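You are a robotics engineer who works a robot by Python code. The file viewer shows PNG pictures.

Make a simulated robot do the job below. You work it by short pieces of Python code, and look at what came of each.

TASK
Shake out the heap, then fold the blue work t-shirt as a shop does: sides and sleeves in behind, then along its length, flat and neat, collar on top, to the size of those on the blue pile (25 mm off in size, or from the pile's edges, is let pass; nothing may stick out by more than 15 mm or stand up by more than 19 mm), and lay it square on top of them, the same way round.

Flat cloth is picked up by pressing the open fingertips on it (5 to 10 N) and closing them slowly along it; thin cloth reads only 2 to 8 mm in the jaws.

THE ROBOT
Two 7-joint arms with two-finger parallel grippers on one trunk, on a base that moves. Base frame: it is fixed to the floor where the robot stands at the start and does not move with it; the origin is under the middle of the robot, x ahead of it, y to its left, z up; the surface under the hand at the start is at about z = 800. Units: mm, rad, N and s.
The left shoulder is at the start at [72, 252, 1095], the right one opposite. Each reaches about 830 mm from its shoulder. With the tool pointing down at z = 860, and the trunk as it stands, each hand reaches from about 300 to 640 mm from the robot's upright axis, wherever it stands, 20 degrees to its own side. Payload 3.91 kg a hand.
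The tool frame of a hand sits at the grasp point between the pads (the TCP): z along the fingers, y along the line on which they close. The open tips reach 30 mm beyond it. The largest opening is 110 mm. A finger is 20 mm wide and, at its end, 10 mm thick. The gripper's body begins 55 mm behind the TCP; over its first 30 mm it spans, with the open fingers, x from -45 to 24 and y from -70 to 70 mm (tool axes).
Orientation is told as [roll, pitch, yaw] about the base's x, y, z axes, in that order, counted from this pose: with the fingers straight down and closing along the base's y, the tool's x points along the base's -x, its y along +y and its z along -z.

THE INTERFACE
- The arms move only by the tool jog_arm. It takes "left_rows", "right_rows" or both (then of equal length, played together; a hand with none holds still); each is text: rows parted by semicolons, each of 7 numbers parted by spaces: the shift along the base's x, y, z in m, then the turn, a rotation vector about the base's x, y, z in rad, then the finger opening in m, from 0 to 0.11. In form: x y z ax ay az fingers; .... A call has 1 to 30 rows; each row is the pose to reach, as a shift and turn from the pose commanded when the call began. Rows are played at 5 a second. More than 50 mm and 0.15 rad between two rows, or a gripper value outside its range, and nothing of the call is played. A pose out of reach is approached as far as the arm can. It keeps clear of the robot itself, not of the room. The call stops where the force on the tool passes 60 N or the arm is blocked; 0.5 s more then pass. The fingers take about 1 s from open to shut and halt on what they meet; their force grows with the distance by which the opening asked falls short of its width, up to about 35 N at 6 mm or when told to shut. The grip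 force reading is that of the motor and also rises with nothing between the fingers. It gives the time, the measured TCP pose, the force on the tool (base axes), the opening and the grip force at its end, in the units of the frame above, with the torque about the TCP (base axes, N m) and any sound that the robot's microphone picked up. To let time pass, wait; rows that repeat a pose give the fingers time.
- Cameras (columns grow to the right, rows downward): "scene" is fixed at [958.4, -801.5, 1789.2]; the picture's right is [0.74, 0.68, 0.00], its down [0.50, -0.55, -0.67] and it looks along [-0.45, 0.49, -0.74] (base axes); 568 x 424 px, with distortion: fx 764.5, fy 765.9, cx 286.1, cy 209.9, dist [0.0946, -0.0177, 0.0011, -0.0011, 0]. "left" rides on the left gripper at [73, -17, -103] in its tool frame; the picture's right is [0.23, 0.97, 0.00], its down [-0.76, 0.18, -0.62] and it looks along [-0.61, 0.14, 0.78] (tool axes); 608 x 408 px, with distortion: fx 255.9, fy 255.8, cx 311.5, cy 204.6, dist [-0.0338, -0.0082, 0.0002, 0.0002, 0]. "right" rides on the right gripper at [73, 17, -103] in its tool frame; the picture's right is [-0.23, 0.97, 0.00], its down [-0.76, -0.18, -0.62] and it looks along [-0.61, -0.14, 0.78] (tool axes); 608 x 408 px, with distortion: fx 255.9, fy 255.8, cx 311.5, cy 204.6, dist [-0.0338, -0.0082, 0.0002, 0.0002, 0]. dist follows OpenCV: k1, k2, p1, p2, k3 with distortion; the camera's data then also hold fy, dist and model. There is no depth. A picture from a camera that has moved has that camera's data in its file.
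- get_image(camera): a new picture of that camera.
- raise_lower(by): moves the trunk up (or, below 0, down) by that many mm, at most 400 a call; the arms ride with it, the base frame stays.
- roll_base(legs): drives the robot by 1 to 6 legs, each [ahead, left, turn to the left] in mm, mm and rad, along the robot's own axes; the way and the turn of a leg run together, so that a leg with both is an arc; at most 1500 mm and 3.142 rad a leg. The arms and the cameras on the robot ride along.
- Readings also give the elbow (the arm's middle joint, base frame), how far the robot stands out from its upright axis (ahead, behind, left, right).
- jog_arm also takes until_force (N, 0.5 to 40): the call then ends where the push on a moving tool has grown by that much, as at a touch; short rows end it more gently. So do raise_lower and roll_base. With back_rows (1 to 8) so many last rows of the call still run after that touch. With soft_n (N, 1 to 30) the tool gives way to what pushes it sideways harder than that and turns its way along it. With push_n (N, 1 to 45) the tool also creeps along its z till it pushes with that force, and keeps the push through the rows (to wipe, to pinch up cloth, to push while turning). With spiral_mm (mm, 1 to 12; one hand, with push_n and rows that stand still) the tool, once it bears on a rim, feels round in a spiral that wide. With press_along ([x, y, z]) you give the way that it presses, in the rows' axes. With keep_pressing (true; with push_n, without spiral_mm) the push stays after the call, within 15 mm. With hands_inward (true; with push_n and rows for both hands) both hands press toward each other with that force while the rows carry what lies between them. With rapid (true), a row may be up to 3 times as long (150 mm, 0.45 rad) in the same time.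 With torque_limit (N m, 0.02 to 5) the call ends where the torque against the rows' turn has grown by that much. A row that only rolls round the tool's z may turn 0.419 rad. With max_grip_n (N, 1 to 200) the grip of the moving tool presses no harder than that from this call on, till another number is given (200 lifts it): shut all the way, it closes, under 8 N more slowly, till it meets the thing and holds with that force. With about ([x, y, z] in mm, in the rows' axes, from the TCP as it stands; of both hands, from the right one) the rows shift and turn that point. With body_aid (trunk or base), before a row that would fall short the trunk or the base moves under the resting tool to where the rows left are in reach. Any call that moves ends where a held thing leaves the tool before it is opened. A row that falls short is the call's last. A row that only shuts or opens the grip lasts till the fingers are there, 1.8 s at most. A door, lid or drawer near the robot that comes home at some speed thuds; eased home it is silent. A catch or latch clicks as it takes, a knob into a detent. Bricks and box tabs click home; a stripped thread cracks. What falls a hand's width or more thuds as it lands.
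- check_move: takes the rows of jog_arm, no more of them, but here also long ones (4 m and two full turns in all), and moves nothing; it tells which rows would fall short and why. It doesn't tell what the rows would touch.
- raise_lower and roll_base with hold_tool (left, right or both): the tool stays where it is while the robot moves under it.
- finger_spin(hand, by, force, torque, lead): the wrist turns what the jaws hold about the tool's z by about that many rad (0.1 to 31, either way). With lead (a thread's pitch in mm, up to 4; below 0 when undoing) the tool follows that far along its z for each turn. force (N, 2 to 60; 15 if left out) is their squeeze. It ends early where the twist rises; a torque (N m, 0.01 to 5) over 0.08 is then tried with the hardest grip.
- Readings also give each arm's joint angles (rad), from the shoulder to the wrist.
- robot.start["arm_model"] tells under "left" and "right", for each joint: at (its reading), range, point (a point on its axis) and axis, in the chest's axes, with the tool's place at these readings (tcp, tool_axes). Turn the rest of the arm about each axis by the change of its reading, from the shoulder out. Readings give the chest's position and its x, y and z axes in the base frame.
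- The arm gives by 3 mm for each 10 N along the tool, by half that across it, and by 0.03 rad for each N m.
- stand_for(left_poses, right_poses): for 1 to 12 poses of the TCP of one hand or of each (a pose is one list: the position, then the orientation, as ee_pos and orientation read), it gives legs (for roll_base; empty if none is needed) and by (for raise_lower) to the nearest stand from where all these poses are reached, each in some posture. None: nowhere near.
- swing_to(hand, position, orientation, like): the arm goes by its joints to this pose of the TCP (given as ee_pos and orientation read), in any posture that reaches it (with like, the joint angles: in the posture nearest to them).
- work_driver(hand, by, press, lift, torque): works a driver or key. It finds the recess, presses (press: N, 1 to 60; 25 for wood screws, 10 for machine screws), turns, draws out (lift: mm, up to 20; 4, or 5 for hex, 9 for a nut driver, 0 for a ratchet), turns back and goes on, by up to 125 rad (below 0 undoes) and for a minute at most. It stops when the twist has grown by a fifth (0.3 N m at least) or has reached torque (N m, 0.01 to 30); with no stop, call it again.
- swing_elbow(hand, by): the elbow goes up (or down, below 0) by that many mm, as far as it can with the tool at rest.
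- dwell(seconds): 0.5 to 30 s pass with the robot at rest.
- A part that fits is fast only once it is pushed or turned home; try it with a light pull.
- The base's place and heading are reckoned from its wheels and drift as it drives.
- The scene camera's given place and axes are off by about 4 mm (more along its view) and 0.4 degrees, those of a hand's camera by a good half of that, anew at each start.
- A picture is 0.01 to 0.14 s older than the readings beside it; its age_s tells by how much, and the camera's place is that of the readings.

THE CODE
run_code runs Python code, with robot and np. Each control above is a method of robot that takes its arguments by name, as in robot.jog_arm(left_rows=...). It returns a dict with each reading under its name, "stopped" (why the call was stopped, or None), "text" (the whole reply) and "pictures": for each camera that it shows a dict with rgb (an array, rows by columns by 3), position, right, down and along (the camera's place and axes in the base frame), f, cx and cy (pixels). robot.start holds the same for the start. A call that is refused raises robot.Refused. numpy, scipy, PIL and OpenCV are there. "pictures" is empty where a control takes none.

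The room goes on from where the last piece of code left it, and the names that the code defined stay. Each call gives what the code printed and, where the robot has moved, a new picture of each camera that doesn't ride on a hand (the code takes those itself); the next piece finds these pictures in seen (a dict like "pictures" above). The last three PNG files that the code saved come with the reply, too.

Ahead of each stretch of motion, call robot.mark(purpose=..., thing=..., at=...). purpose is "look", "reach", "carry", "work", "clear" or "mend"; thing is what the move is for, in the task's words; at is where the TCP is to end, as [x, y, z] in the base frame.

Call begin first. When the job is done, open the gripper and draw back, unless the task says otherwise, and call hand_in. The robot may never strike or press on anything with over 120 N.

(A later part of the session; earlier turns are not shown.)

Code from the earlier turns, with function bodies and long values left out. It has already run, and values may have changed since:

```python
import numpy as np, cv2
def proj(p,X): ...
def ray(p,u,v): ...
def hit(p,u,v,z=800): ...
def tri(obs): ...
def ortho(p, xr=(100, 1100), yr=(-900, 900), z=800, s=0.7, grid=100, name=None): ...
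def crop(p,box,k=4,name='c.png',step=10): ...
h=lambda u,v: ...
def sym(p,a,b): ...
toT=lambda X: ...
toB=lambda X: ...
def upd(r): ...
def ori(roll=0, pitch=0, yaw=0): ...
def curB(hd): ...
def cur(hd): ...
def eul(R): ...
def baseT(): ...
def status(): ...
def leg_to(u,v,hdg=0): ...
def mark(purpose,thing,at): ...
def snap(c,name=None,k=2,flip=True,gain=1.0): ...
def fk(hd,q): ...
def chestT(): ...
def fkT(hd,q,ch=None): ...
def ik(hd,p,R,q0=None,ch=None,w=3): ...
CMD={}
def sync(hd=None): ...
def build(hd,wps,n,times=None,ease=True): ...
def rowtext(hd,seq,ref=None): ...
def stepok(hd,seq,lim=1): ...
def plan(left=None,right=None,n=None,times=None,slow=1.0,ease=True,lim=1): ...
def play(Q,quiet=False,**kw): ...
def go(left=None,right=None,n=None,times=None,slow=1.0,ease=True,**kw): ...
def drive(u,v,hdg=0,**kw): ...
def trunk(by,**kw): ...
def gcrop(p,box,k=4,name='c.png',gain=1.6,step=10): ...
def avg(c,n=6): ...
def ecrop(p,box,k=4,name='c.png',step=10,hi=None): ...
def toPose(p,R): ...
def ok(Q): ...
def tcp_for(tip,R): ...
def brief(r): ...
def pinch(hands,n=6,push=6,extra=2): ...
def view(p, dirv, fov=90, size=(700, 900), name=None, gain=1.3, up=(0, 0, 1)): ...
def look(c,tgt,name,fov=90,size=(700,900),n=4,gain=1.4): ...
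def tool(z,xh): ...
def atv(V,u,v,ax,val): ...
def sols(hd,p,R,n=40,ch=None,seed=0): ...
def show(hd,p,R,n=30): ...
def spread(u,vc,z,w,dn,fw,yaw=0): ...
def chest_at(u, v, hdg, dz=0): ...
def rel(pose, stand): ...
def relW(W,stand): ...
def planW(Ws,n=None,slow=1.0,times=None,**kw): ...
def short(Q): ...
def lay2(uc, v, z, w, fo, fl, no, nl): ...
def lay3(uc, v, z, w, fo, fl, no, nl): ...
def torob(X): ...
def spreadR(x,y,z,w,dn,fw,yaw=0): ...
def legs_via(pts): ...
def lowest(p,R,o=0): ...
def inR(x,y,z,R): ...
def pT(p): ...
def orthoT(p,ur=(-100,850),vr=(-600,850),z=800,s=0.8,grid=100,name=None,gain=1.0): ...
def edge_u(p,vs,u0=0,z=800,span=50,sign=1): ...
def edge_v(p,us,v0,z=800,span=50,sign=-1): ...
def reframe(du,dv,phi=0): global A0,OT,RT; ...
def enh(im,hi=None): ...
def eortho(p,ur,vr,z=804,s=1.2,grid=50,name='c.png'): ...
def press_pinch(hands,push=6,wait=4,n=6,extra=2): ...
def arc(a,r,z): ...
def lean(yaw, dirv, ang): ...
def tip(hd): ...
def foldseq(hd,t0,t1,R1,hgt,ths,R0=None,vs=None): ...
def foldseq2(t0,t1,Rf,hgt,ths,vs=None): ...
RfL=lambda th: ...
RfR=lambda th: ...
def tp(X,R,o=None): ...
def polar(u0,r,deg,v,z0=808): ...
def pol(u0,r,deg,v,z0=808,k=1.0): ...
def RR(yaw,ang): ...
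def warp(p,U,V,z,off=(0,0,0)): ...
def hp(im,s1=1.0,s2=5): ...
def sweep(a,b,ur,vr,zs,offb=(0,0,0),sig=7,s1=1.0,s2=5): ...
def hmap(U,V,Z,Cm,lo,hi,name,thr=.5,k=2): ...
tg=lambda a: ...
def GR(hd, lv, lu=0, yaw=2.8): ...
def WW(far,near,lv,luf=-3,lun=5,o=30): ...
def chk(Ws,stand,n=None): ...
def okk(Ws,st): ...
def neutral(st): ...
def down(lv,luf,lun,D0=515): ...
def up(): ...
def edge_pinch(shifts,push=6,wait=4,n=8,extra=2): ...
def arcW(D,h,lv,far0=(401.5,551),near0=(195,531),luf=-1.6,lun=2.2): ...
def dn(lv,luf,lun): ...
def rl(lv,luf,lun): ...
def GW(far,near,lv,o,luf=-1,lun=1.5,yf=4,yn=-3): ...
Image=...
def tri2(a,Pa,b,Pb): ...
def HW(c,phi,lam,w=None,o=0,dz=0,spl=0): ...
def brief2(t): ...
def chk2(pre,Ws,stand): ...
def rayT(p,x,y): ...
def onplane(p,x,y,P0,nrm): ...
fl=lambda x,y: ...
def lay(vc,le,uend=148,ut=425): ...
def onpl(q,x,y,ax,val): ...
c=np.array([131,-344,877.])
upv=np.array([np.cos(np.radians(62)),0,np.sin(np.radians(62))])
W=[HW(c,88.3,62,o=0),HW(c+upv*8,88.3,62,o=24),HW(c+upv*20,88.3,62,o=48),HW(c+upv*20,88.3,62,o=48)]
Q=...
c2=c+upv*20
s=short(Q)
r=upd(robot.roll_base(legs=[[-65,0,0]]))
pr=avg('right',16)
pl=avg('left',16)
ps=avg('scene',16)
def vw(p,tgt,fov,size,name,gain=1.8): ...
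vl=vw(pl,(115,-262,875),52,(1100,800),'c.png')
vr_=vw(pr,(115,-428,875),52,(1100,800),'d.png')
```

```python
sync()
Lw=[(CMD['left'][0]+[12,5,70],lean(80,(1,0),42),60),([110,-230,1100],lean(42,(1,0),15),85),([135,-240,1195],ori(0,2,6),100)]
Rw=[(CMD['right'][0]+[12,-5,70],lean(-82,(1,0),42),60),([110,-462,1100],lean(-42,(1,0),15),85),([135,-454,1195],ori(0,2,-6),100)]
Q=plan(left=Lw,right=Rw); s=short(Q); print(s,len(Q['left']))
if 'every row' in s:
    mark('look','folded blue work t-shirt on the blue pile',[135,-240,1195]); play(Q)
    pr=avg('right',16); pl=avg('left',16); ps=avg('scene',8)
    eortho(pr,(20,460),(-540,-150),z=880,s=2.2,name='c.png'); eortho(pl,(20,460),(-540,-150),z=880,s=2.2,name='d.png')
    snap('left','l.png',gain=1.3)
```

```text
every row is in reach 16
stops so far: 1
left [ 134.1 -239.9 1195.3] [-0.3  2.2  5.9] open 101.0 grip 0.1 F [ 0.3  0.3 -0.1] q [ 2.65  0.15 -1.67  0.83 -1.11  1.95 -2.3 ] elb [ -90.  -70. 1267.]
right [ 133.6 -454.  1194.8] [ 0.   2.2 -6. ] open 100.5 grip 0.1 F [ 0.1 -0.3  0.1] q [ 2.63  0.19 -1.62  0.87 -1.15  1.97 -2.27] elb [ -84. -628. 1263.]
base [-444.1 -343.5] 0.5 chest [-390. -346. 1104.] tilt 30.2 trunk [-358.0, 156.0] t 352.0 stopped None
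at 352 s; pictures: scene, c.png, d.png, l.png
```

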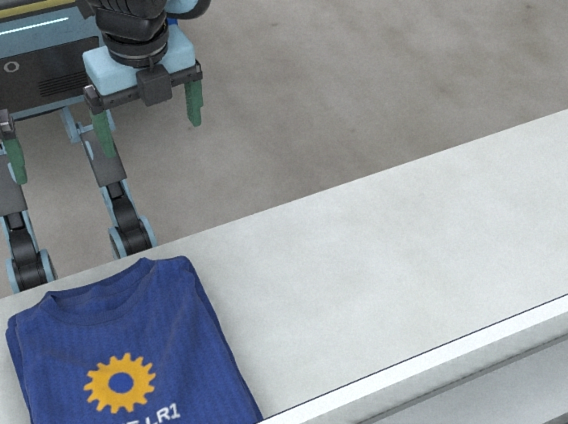

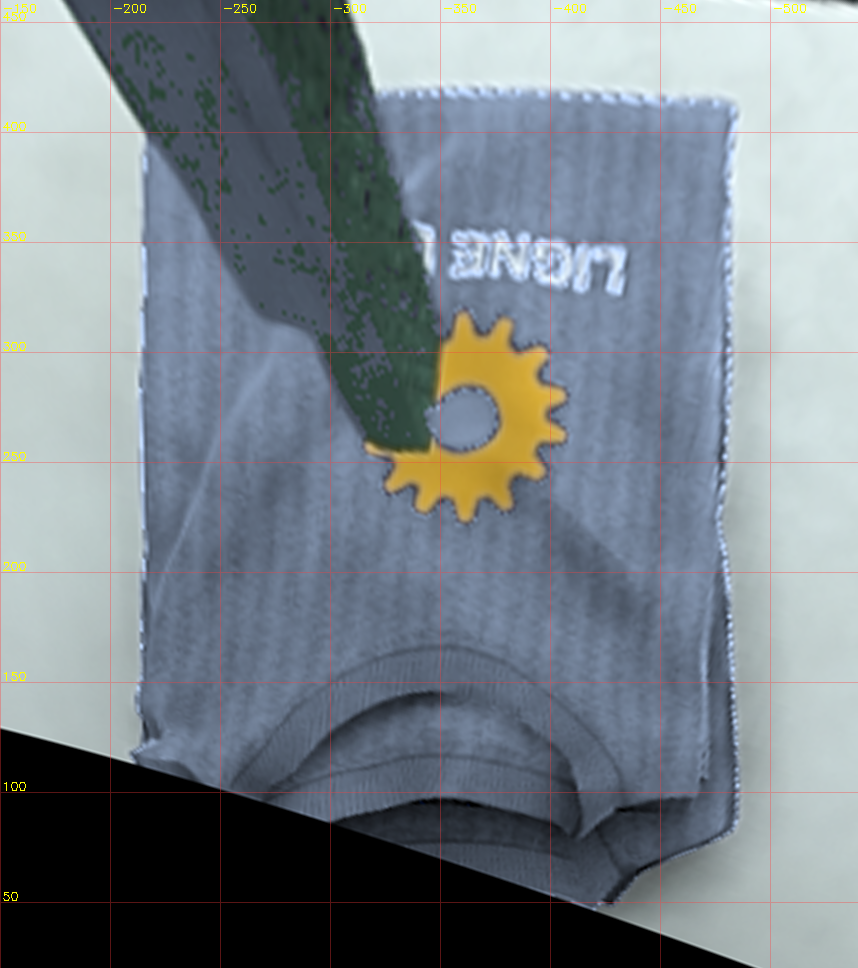

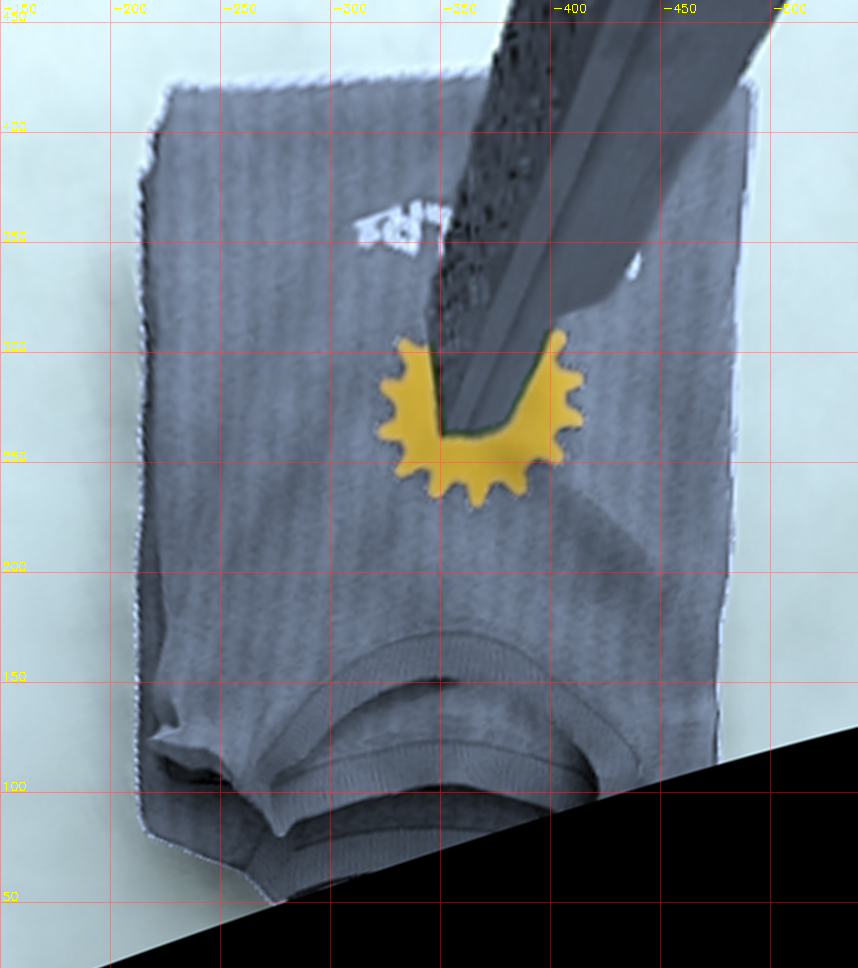

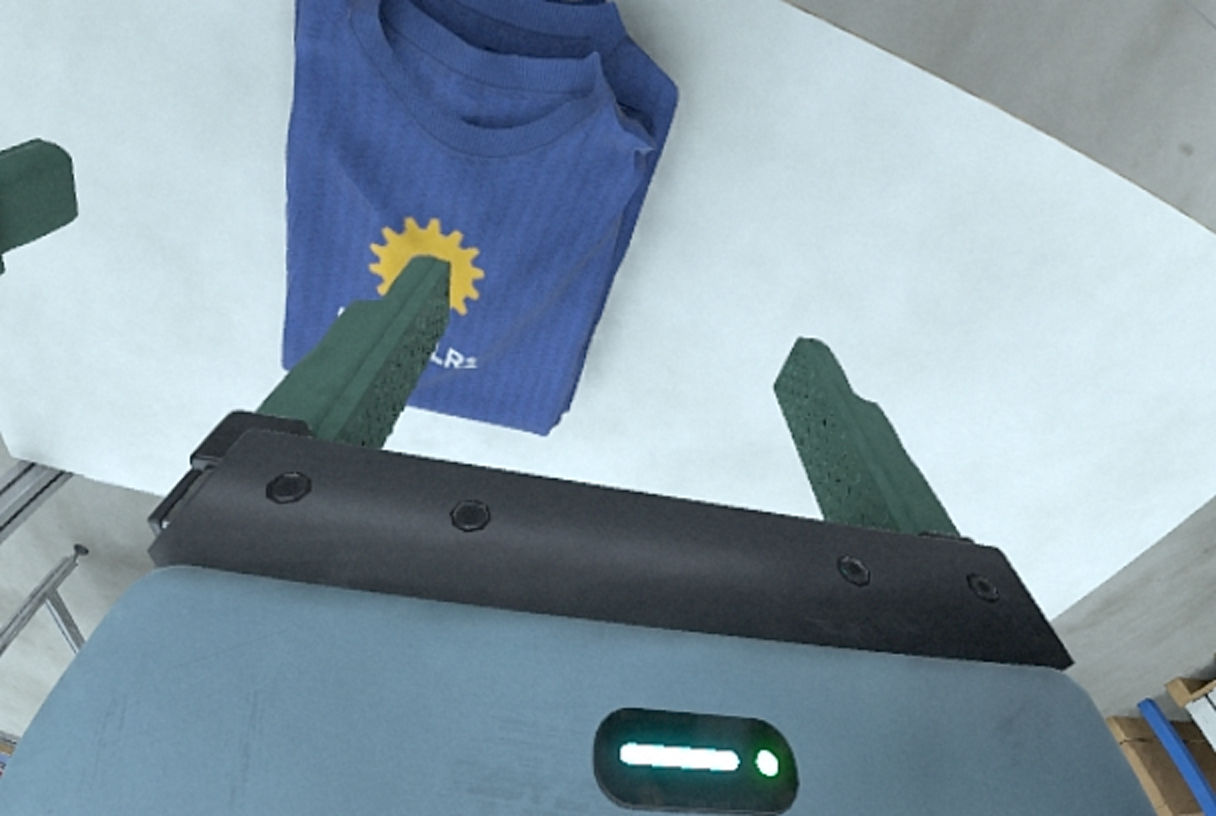

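```python
prB,plB=pr,pl
best=[]
for du in(3,4,5,6,7):
    U,V,Z,Cm=sweep(pr,pl,(110,240),(-440,-250),np.arange(865,905,1.5),offb=(du,0,0),sig=6); best.append((Cm.mean().round(3),du,np.median(Z)))
print(best)
du=max(best)[1]
# table level from the bench top's own grain
for ur,vr in(((120,300),(-190,-120)),((120,300),(-570,-500))):
    U,V,Z,Cm=sweep(pr,pl,ur,vr,np.arange(785,825,1.),offb=(du,0,0),sig=12,s1=2,s2=10); print('table',np.median(Z[Cm>.5]) if (Cm>.5).any() else None,Cm.mean().round(2))
U,V,Z,Cm=sweep(pr,pl,(60,440),(-500,-195),np.arange(840,915,1.),offb=(du,0,0),sig=5)
hmap(U,V,Z,Cm,855,905,'c.png',thr=.55,k=3)
```

```text
[(np.float32(0.607), 3, np.float64(893.5)), (np.float32(0.702), 4, np.float64(893.5)), (np.float32(0.813), 5, np.float64(893.5)), (np.float32(0.876), 6, np.float64(893.5)), (np.float32(0.841), 7, np.float64(895.0))]
table 812.0 0.69
table 824.0 0.67
at 352 s; pictures: c.png
```

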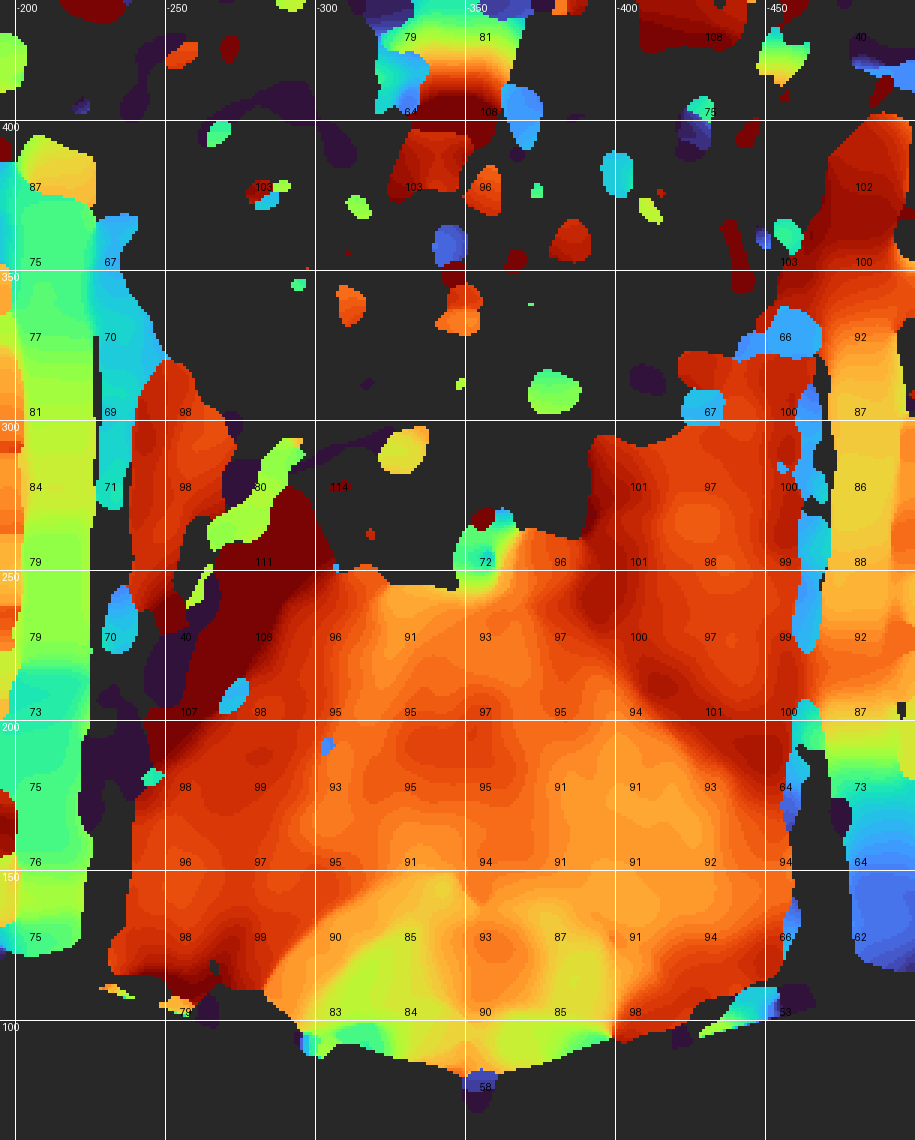

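```python
def triV(vf,px,p,Xo,z=880):
    o1,r1=vf(*px); q=pT(p); o2=np.array(q['position']); r2=np.array([Xo[0],Xo[1],z])-o2; r2/=np.linalg.norm(r2)
    A_=np.zeros((3,3)); b_=np.zeros(3)
    for o,r in((o1,r1),(o2,r2)): M=np.eye(3)-np.outer(r,r); A_+=M; b_+=M@o
    X=np.linalg.solve(A_,b_); return X.round(1),round(float(np.linalg.norm(np.cross(X-o1,r1))),1)
print('L tip',triV(vl,(612,512),plB,(80,-278)))
print('L band top corner',triV(vl,(594,408),plB,(100,-273)))
print('L shoulder peak',triV(vl,(437,225),plB,(119,-245)))
print('L corner',triV(vl,(295,255),plB,(123,-218)))
print('L hem edge',triV(vl,(450,468),plB,(104,-245)))
print('pile L junction',triV(vl,(455,755),plB,(64,-261)))
print('pile L corner',triV(vl,(195,560),plB,(84,-215)))
print('R tip',triV(vr_,(495,557),prB,(79,-413)))
print('R band top',triV(vr_,(478,333),prB,(105,-413)))
print('R corner',triV(vr_,(808,368),prB,(99,-467)))
print('pile R junction',triV(vr_,(688,717),prB,(63,-438)))
print('pile R corner',triV(vr_,(912,530),prB,(84,-485)))
eortho(plB,(40,200),(-350,-195),z=880,s=6,grid=25,name='c.png'); eortho(prB,(40,200),(-500,-345),z=880,s=6,grid=25,name='d.png')
```

```text
L tip (array([  79.9, -277.6,  882.9]), 0.3)
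L band top corner (array([  99.5, -272.2,  885.2]), 0.6)
L shoulder peak (array([ 116. , -245.3,  903.6]), 0.7)
L corner (array([ 121.1, -219.1,  893.4]), 0.4)
L hem edge (array([ 105.7, -245.9,  865.8]), 1.6)
pile L junction (array([  63.5, -260.2,  851.1]), 0.7)
pile L corner (array([  84.8, -212.6,  858.6]), 0.0)
R tip (array([  79.4, -411.9,  874.2]), 0.9)
R band top (array([ 103.5, -414. ,  895.8]), 0.3)
R corner (array([  98.9, -466. ,  884.7]), 0.7)
pile R junction (array([  63.6, -436.7,  852.6]), 2.0)
pile R corner (array([  86.7, -485.2,  857.7]), 3.2)
at 352 s; pictures: c.png, d.png
```

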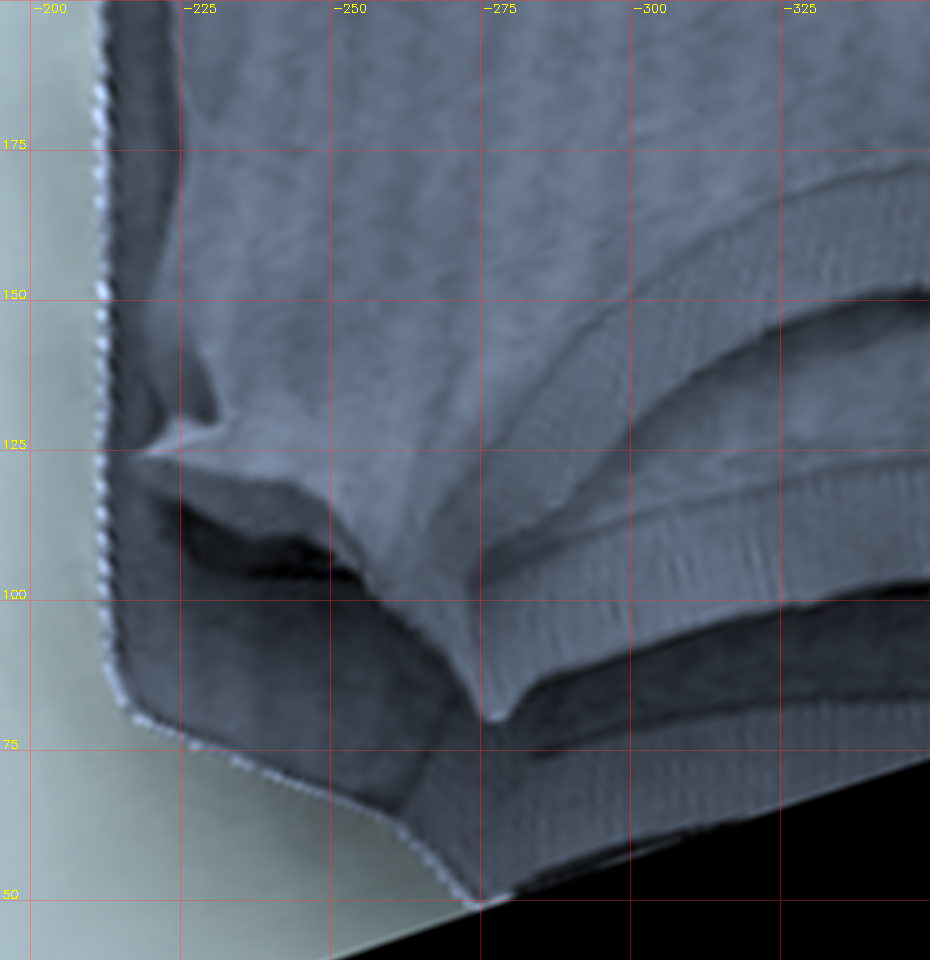

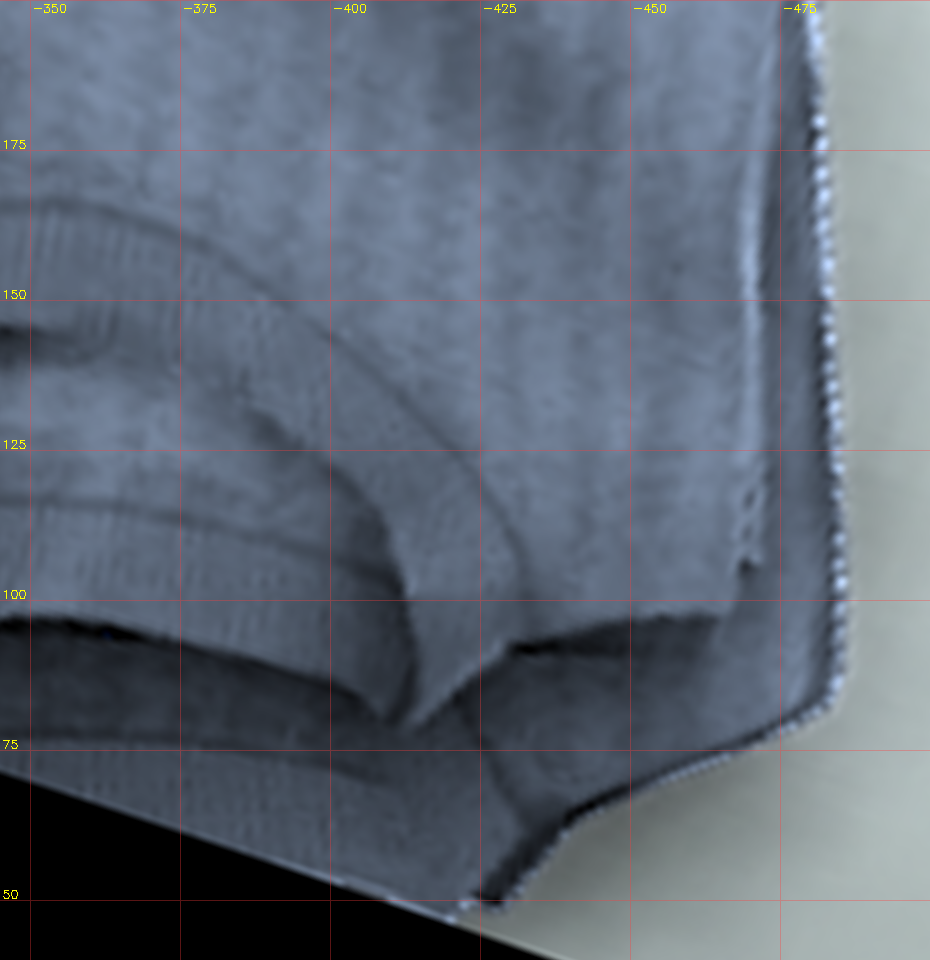

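```python
def HR(hd,dip=20,spl=28):
    s=-1 if hd=='left' else 1; a=np.radians(spl); b=np.radians(dip)
    return tool([np.cos(b)*np.cos(a),s*np.cos(b)*np.sin(a),-np.sin(b)],[-np.sin(a),s*np.cos(a),0])
def LP(hd,X,o,dip=20,spl=28,oo=None):
    # X: tip of the lower pad
    R=HR(hd,dip,spl); upv=R[:,1]*np.sign(R[2,1]); return tp(np.array(X,float)+upv*(o if oo is None else oo)/2,R,o)
sync()
Lw=[([95,-232,1080],lean(45,(1,-.2),25),70),LP('left',(62,-250,905),40,dip=30),LP('left',(68,-258,875),36)]
Rw=[([95,-462,1080],lean(-45,(1,.2),25),70),LP('right',(62,-438,900),40,dip=30),LP('right',(68,-431,869),38)]
Q=plan(left=Lw,right=Rw); s=short(Q); print(s,len(Q['left']))
more={'left':[LP('left',(101,-274,876),36),LP('left',(101,-274,876),0),LP('left',(70,-270,880),0),LP('left',(68,-270,872),0),LP('left',(68,-270,872),30),LP('left',(35,-255,872),30)],
      'right':[LP('right',(100,-416,877),38),LP('right',(100,-416,877),0),LP('right',(70,-421,880),0),LP('right',(68,-421,872),0),LP('right',(68,-421,872),30),LP('right',(35,-437,872),30)]}
print(short({hd:Q[hd][::2]+[Q[hd][-1]]+more[hd] for hd in Q}), [lowest(*more[hd][3]) for hd in more])
```

```text
left hand would fall short: row 14 (row 14: joint 5 at its end; short by 19.0 mm and 0.087 rad; another posture of the arm reaches the last pose)
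right hand would fall short: rows 13-14 (row 13: joint 5 at its end; short by 14.0 mm and 0.07 rad; another posture of the arm reaches the last pose) 14
left hand would fall short: rows 8-14 (row 8: joint 5 at its end; short by 19.0 mm and 0.087 rad; another posture of the arm reaches the last pose)
right hand would fall short: rows 7-14 (row 7: joint 5 at its end; short by 16.0 mm and 0.07 rad; another posture of the arm reaches the last pose) [(np.float64(862.6), np.float64(835.3)), (np.float64(862.6), np.float64(835.3))]
at 352 s; pictures: scene
```

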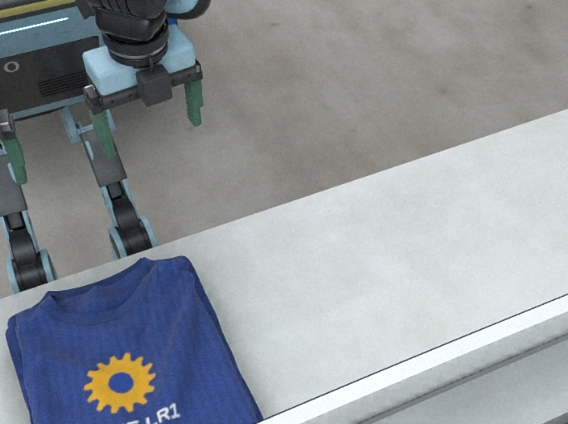

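```python
def seq(dip,spl):
    k=dict(dip=dip,spl=spl); t=np.tan(np.radians(spl))
    Lw=[([100,-232,1080],lean(45,(1,-.2),22),70),LP('left',(62,-274+39*t,905),40,dip=dip+8,spl=spl),LP('left',(68,-274+33*t,875),36,**k)]
    Rw=[([100,-462,1080],lean(-45,(1,.2),22),70),LP('right',(62,-416-38*t,900),40,dip=dip+8,spl=spl),LP('right',(68,-416-32*t,869),38,**k)]
    more={'left':[LP('left',(101,-274,876),36,**k),LP('left',(101,-274,876),0,**k),LP('left',(70,-270,880),0,**k),LP('left',(68,-270,872),0,**k),LP('left',(68,-270,872),30,**k),LP('left',(38,-270+30*t,874),30,**k)],
      'right':[LP('right',(100,-416,877),38,**k),LP('right',(100,-416,877),0,**k),LP('right',(70,-421,880),0,**k),LP('right',(68,-421,872),0,**k),LP('right',(68,-421,872),30,**k),LP('right',(38,-421-30*t,874),30,**k)]}
    return plan(left=Lw,right=Rw),more
for dip in(20,27,34):
    for spl in(16,22,30,40,50):
        Q,more=seq(dip,spl); print(dip,spl,len(Q['left']),brief2(short({hd:Q[hd]+more[hd] for hd in Q})),end=' | ')
    print()
```

```text
20 16 15 L14-21j R14-21j | 20 22 15 L14-21j R14-21j | 20 30 14 L15-19j R15-19j | 20 40 14 ok | 20 50 15 ok | 
27 16 14 L14-20j R14-20j | 27 22 14 L14-20j R14-20j | 27 30 13 L16-19j R16-19j | 27 40 13 ok | 27 50 13 ok | 
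34 16 13 ok | 34 22 13 ok | 34 30 13 ok | 34 40 12 ok | 34 50 13 ok |
at 352 s; pictures: scene
```

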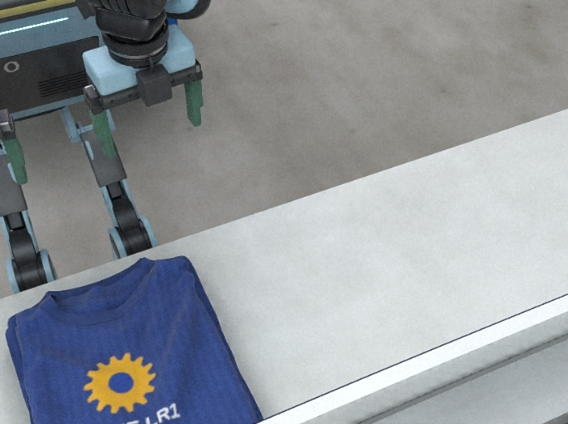

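```python
K=dict(dip=20,spl=40); t=np.tan(np.radians(40))
Lw=[([100,-228,1080],lean(40,(1,-.3),22),70),LP('left',(60,-247,905),40,dip=28,spl=40),LP('left',(67,-253,875),34,**K)]
Rw=[([100,-466,1080],lean(-40,(1,.3),22),70),LP('right',(58,-445,900),40,dip=28,spl=40),LP('right',(66,-439,869),38,**K)]
Q=plan(left=Lw,right=Rw); s=short(Q); print(s,len(Q['left']))
if 'every row' in s:
    mark('mend','blue work t-shirt: collar end lies 30 mm too far in',Lw[-1][0]); play(Q)
    pr=avg('right',10); pl=avg('left',10); ps=avg('scene',8)
    vl2=vw(pl,(90,-275,880),60,(1000,760),'c.png',gain=1.5); vr2=vw(pr,(90,-415,880),60,(1000,760),'d.png',gain=1.5)
    ecrop(ps,(0,200,240,360),k=5,name='e.png',step=1000)
```

```text
every row is in reach 14
stops so far: 1
left [  49.9 -238.9  901. ] [-69.8  -0.2  50.2] open 33.8 grip 0.0 F [-0.3 -0.6  1.6] q [ 1.22  0.9  -1.04  2.3  -2.86  0.73 -0.76] elb [-220.  151.  927.]
right [  50.1 -453.   897.3] [ 70.2  -0.2 -50.1] open 38.2 grip 0.0 F [ 0.4 -2.8  1.8] q [ 1.13  0.89 -0.96  2.31 -2.86  0.73 -0.81] elb [-225. -840.  915.]
base [-444.1 -343.5] 0.5 chest [-390. -346. 1104.] tilt 30.2 trunk [-358.0, 156.0] t 356.3 stopped None
at 356 s; pictures: scene, c.png, d.png, e.png
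```

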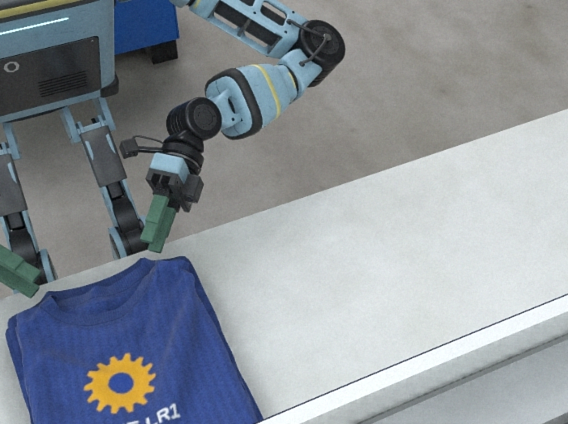

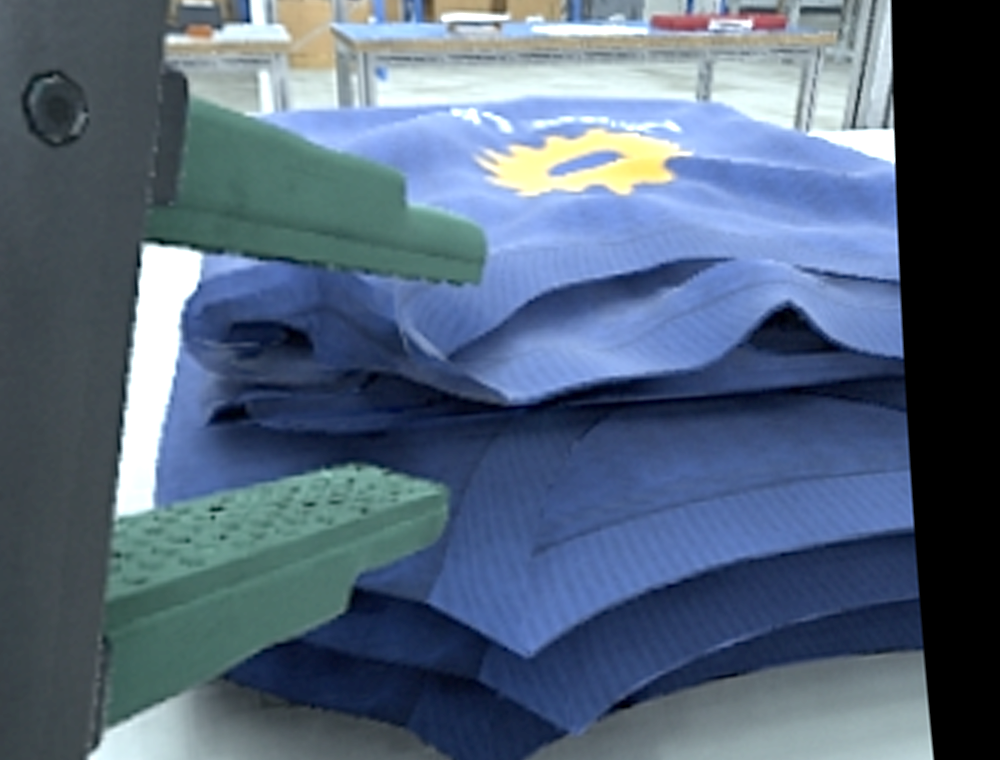

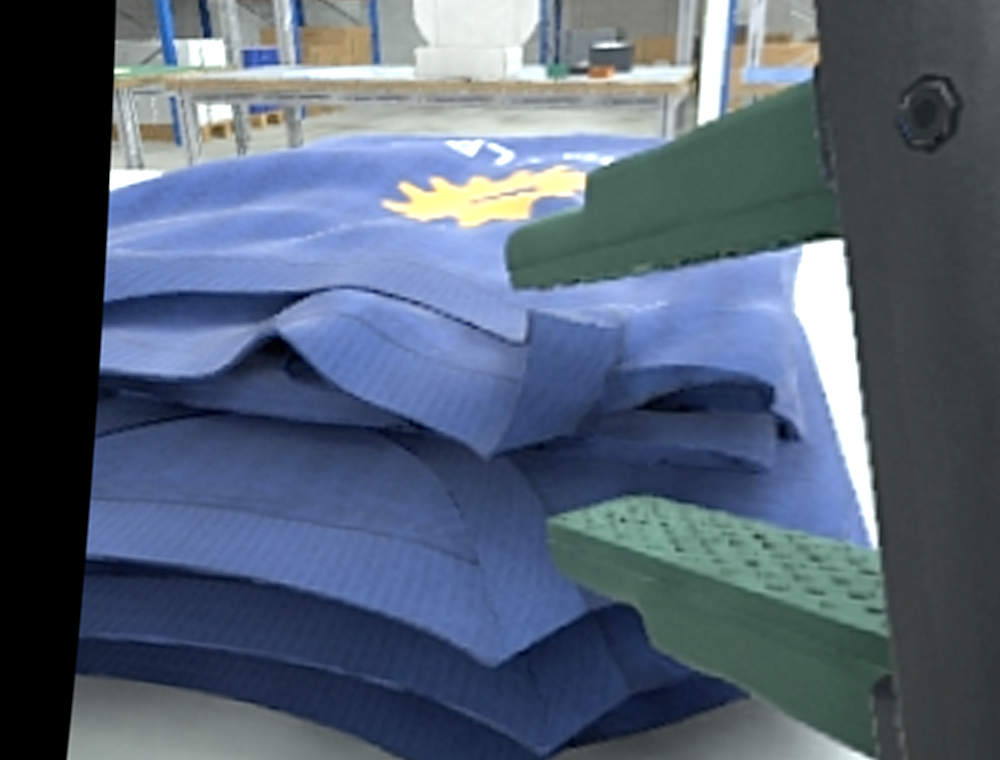

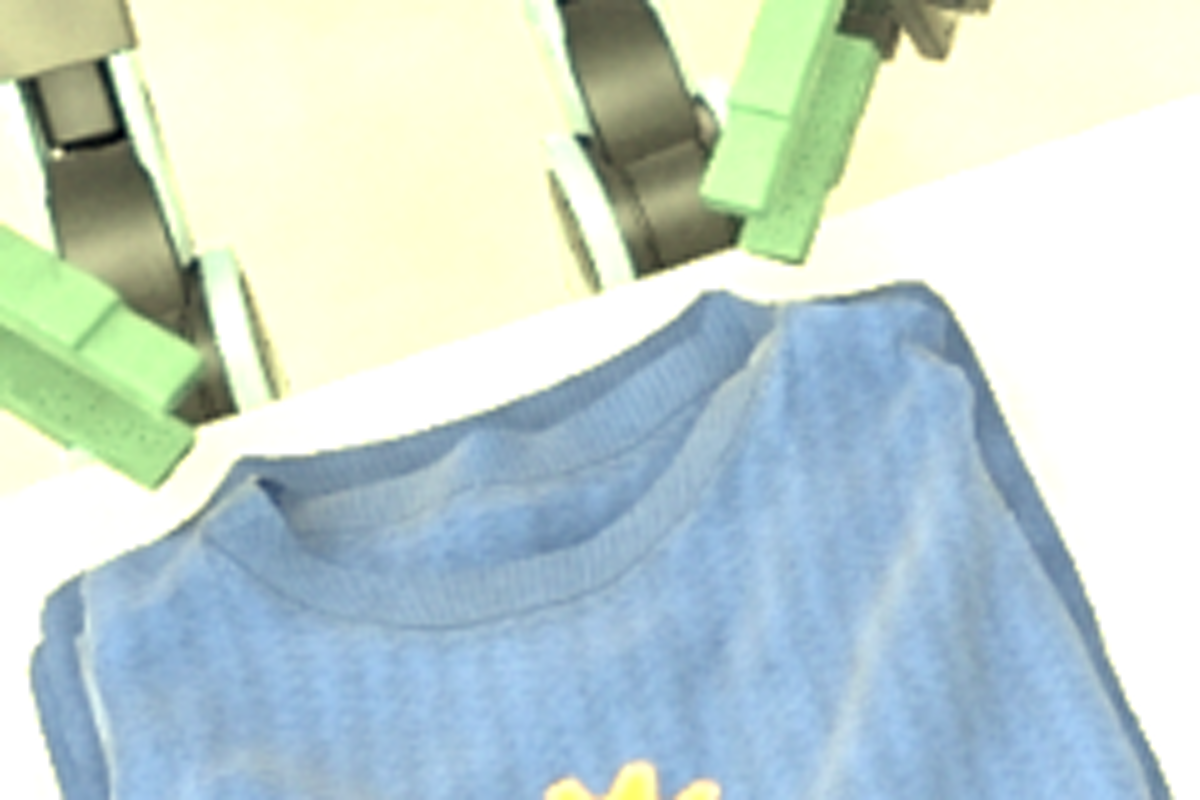

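```python
lt=triV(vl2,(512,403),plB,(80,-278)); rt=triV(vr2,(490,458),prB,(79,-413))
print(lt,rt,triV(vl2,(530,655),plB,(49,-274)),triV(vr2,(495,665),prB,(49,-424)))
print('hem edges on z=866',[ (lambda o,r:(o+r*(866-o[2])/r[2]).round())(*f(*px)) for f,px in((vl2,(380,432)),(vl2,(600,404)),(vr2,(600,462)),(vr2,(370,428)))])
```

```text
(array([  80.4, -276.6,  879.2]), 1.5) (array([  79.8, -414. ,  867.3]), 1.5) (array([  48.1, -272.5,  845.6]), 2.5) (array([  47.7, -424.2,  844.8]), 0.7)
hem edges on z=866 [array([ 100., -251.,  866.]), array([ 102., -301.,  866.]), array([  86., -437.,  866.]), array([  90., -386.,  866.])]
at 356 s; pictures: none, as the robot has not moved
```

```python
Lw=[LP('left',(78,-264,874),34,**K),LP('left',(88,-274,874),34,**K),LP('left',(92,-277,876),34,**K),LP('left',(97,-279,878),34,**K)]
Rw=[LP('right',(76,-422,864),38,**K),LP('right',(86,-410,863),38,**K),LP('right',(88,-409,877),38,**K),LP('right',(98,-411,880),38,**K)]
Q=plan(left=Lw,right=Rw,times=[2,4,6,8],n=8,ease=False); s=short(Q); print(s)
if 'every row' in s:
    mark('mend','blue work t-shirt: collar tips',Lw[-1][0]); play(Q)
    pr=avg('right',10); pl=avg('left',10); ps=avg('scene',8)
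    vl2=vw(pl,(95,-275,885),60,(1000,760),'c.png',gain=1.6); vr2=vw(pr,(95,-415,885),60,(1000,760),'d.png',gain=1.6)
    ecrop(ps,(0,200,240,360),k=5,name='e.png',step=1000)
```

```text
every row is in reach
stops so far: 1
left [  80.4 -265.   904.5] [-69.8  -0.1  50.2] open 33.8 grip 0.0 F [-0.3 -0.6  1.7] q [ 1.24  0.76 -1.01  2.19 -2.8   0.77 -0.86] elb [-195.  118.  909.]
right [  82.6 -424.5  907.7] [ 70.1  -0.1 -50.1] open 38.4 grip 0.0 F [ 0.8 -1.7 -0.2] q [ 1.23  0.76 -0.99  2.2  -2.8   0.78 -0.86] elb [-190. -808.  909.]
base [-444.1 -343.5] 0.5 chest [-390. -346. 1104.] tilt 30.2 trunk [-358.0, 156.0] t 358.4 stopped None
at 358 s; pictures: scene, c.png, d.png, e.png
```

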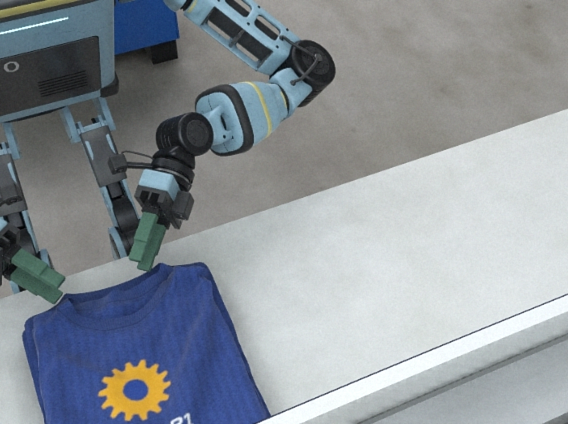

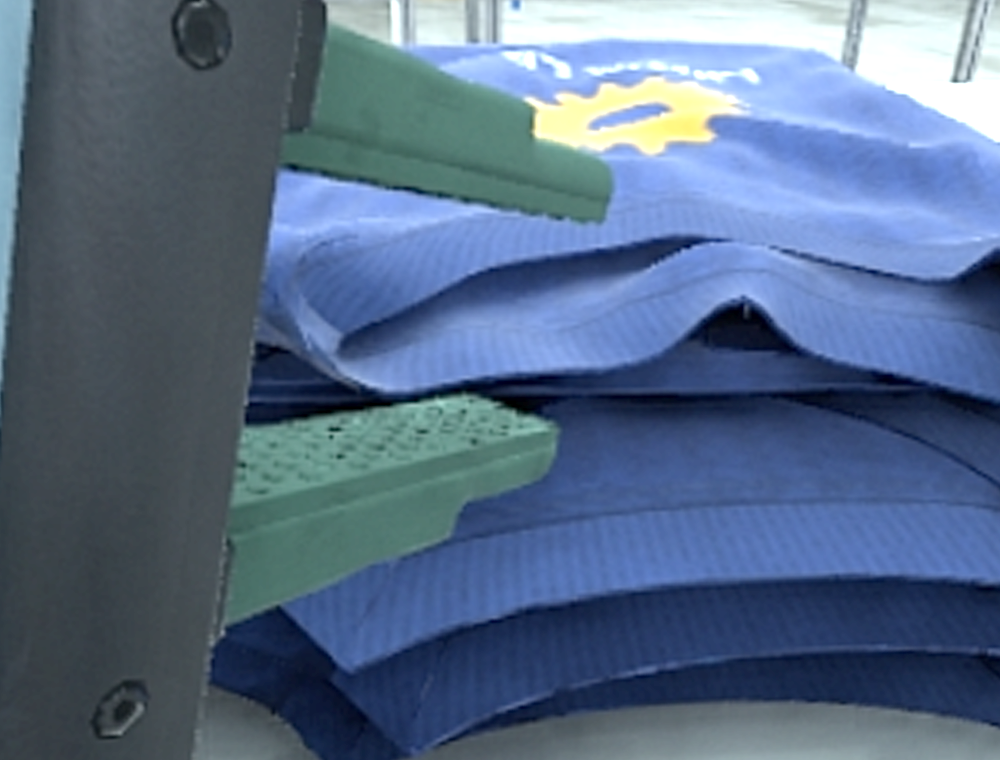

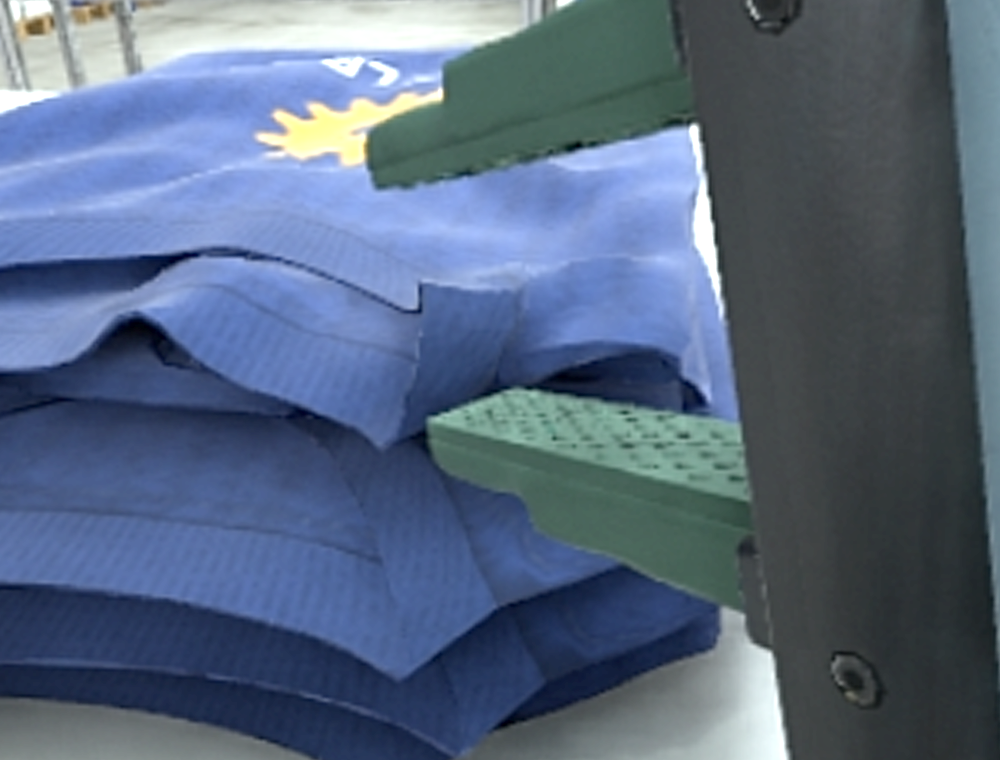

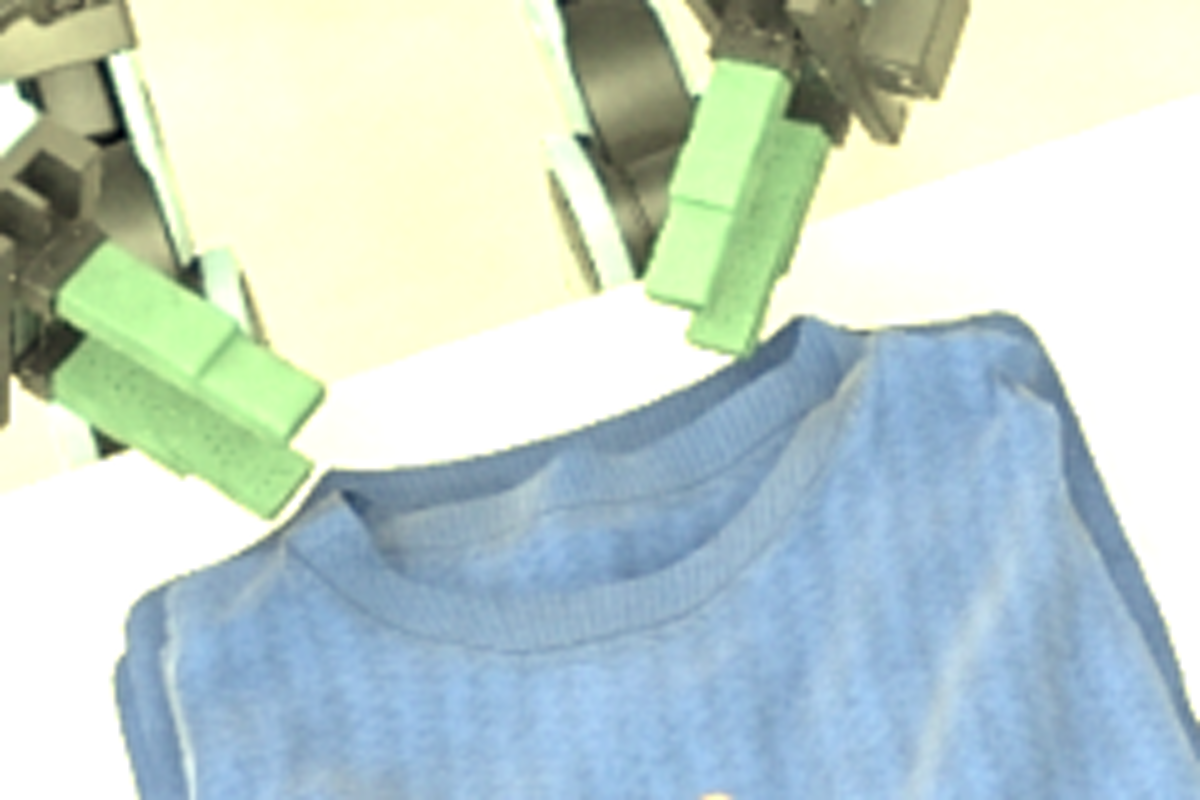

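```python
S=pT(ps)
b4=[(718/5,200+291/5),(245/5,200+458/5),(915/5,200+282/5),(45/5,200+600/5)]
af=[(806/5,200+317/5),(328/5,200+470/5),(1003/5,200+313/5),(133/5,200+608/5)]
for a,b,z in zip(b4,af,(845,845,857,857)):
    A_,B_=hit(S,*a,z),hit(S,*b,z); print(A_.round(),B_.round(),(B_-A_).round(1))
eortho(ps,(0,400),(-520,-140),z=880,s=2.4,name='e.png')
f=lambda fn,px,z:(lambda o,r:(o+r*(z-o[2])/r[2]).round(1))(*fn(*px))
print('pile tips now',f(vl2,(352,670),845.5),f(vr2,(402,680),845))
print('my tips now',f(vl2,(385,393),879),f(vr2,(386,450),867.3))
```

```text
[  55. -255.  845.] [  76. -233.  845.] [21.3 21.7  0. ]
[  57. -402.  845.] [  72. -381.  845.] [14.7 21.3  0. ]
[  86. -200.  857.] [ 109. -179.  857.] [22.8 20.6  0. ]
[  93. -464.  857.] [ 106. -442.  857.] [13.3 21.9  0. ]
pile tips now [  69.9 -248.   845.5] [  63.9 -401.6  845. ]
my tips now [ 103.1 -254.9  879. ] [  97.9 -393.3  867.3]
at 358 s; pictures: e.png
```

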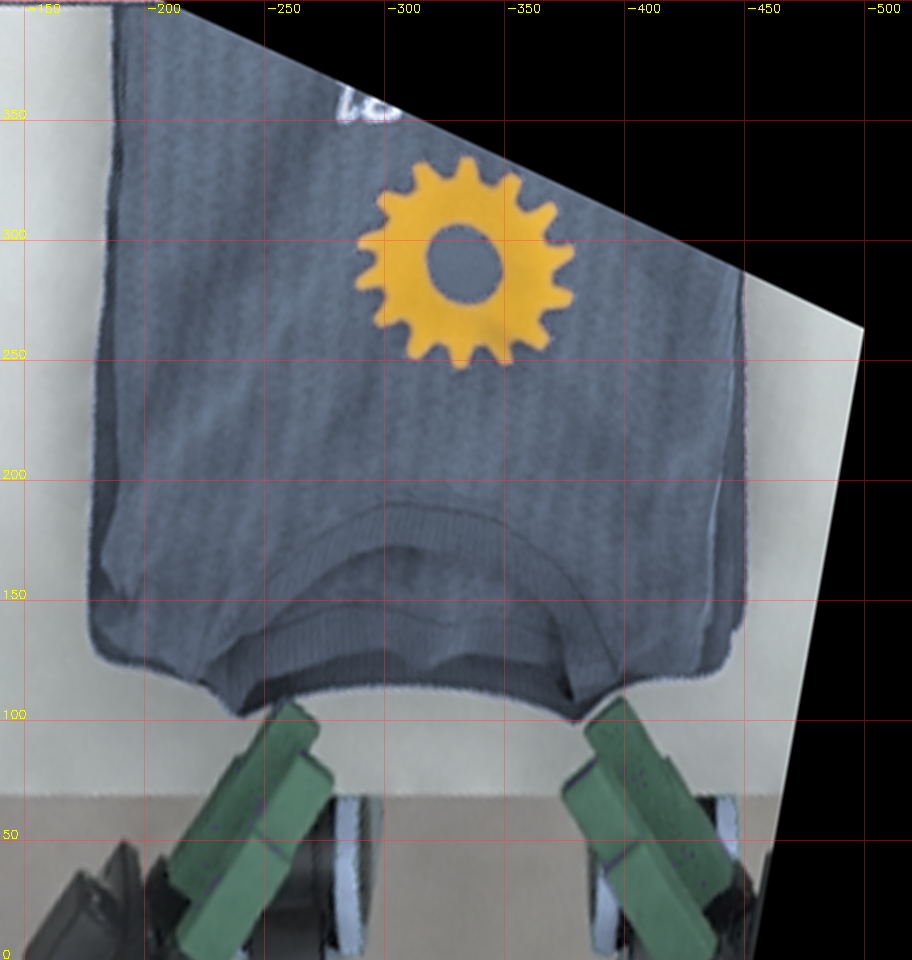

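```python
g=lambda fn,px,u:(lambda o,r:(o+r*(u-o[0])/r[0]).round(1))(*fn(*px))
for nm,px,u in[('junction',(505,385),109),('roof left',(555,358),111),('roof apex',(615,346),113),('roof right',(675,362),114),('floor',(600,385),118),('band top',(420,287),122),('band/shoulder top',(520,292),122)]:
    print(nm,g(vr2,px,u),g(vr2,px,u+6))
print('left back band edge',[g(vl2,px,u) for px,u in(((385,393),103),((450,388),108),((560,380),114),((650,355),118))])
print('left hem edge',[f(vl2,px,866) for px in((300,408),(600,396))])
vr3=vw(pr,(112,-420,880),36,(1000,700),'d.png',gain=2.0)
print('lower pad tip now',(tip('right')-cur('right')[1][:,1]*np.sign(cur('right')[1][2,1])*19).round(1))
```

```text
junction [ 109.  -414.7  876.1] [ 115.  -414.2  872.7]
roof left [ 111.  -424.   881.3] [ 117.  -423.9  878.2]
roof apex [ 113.  -435.3  883.4] [ 119.  -435.6  880.3]
roof right [ 114.  -446.9  879.9] [ 120.  -447.7  876.8]
floor [ 118.  -433.1  871.9] [ 124.  -433.4  868.6]
band top [ 122.  -396.7  890.2] [ 128.  -395.5  887.6]
band/shoulder top [ 122.  -416.5  889.8] [ 128.  -416.2  887.2]
left back band edge [array([ 103. , -254.9,  879.1]), array([ 108. , -266.8,  876.7]), array([ 114. , -288.8,  874. ]), array([ 118. , -307.8,  876.6])]
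left hem edge [array([ 121.9, -236.4,  866. ]), array([ 120.8, -298.7,  866. ])]
lower pad tip now [  98. -411.  880.]
at 358 s; pictures: d.png
```

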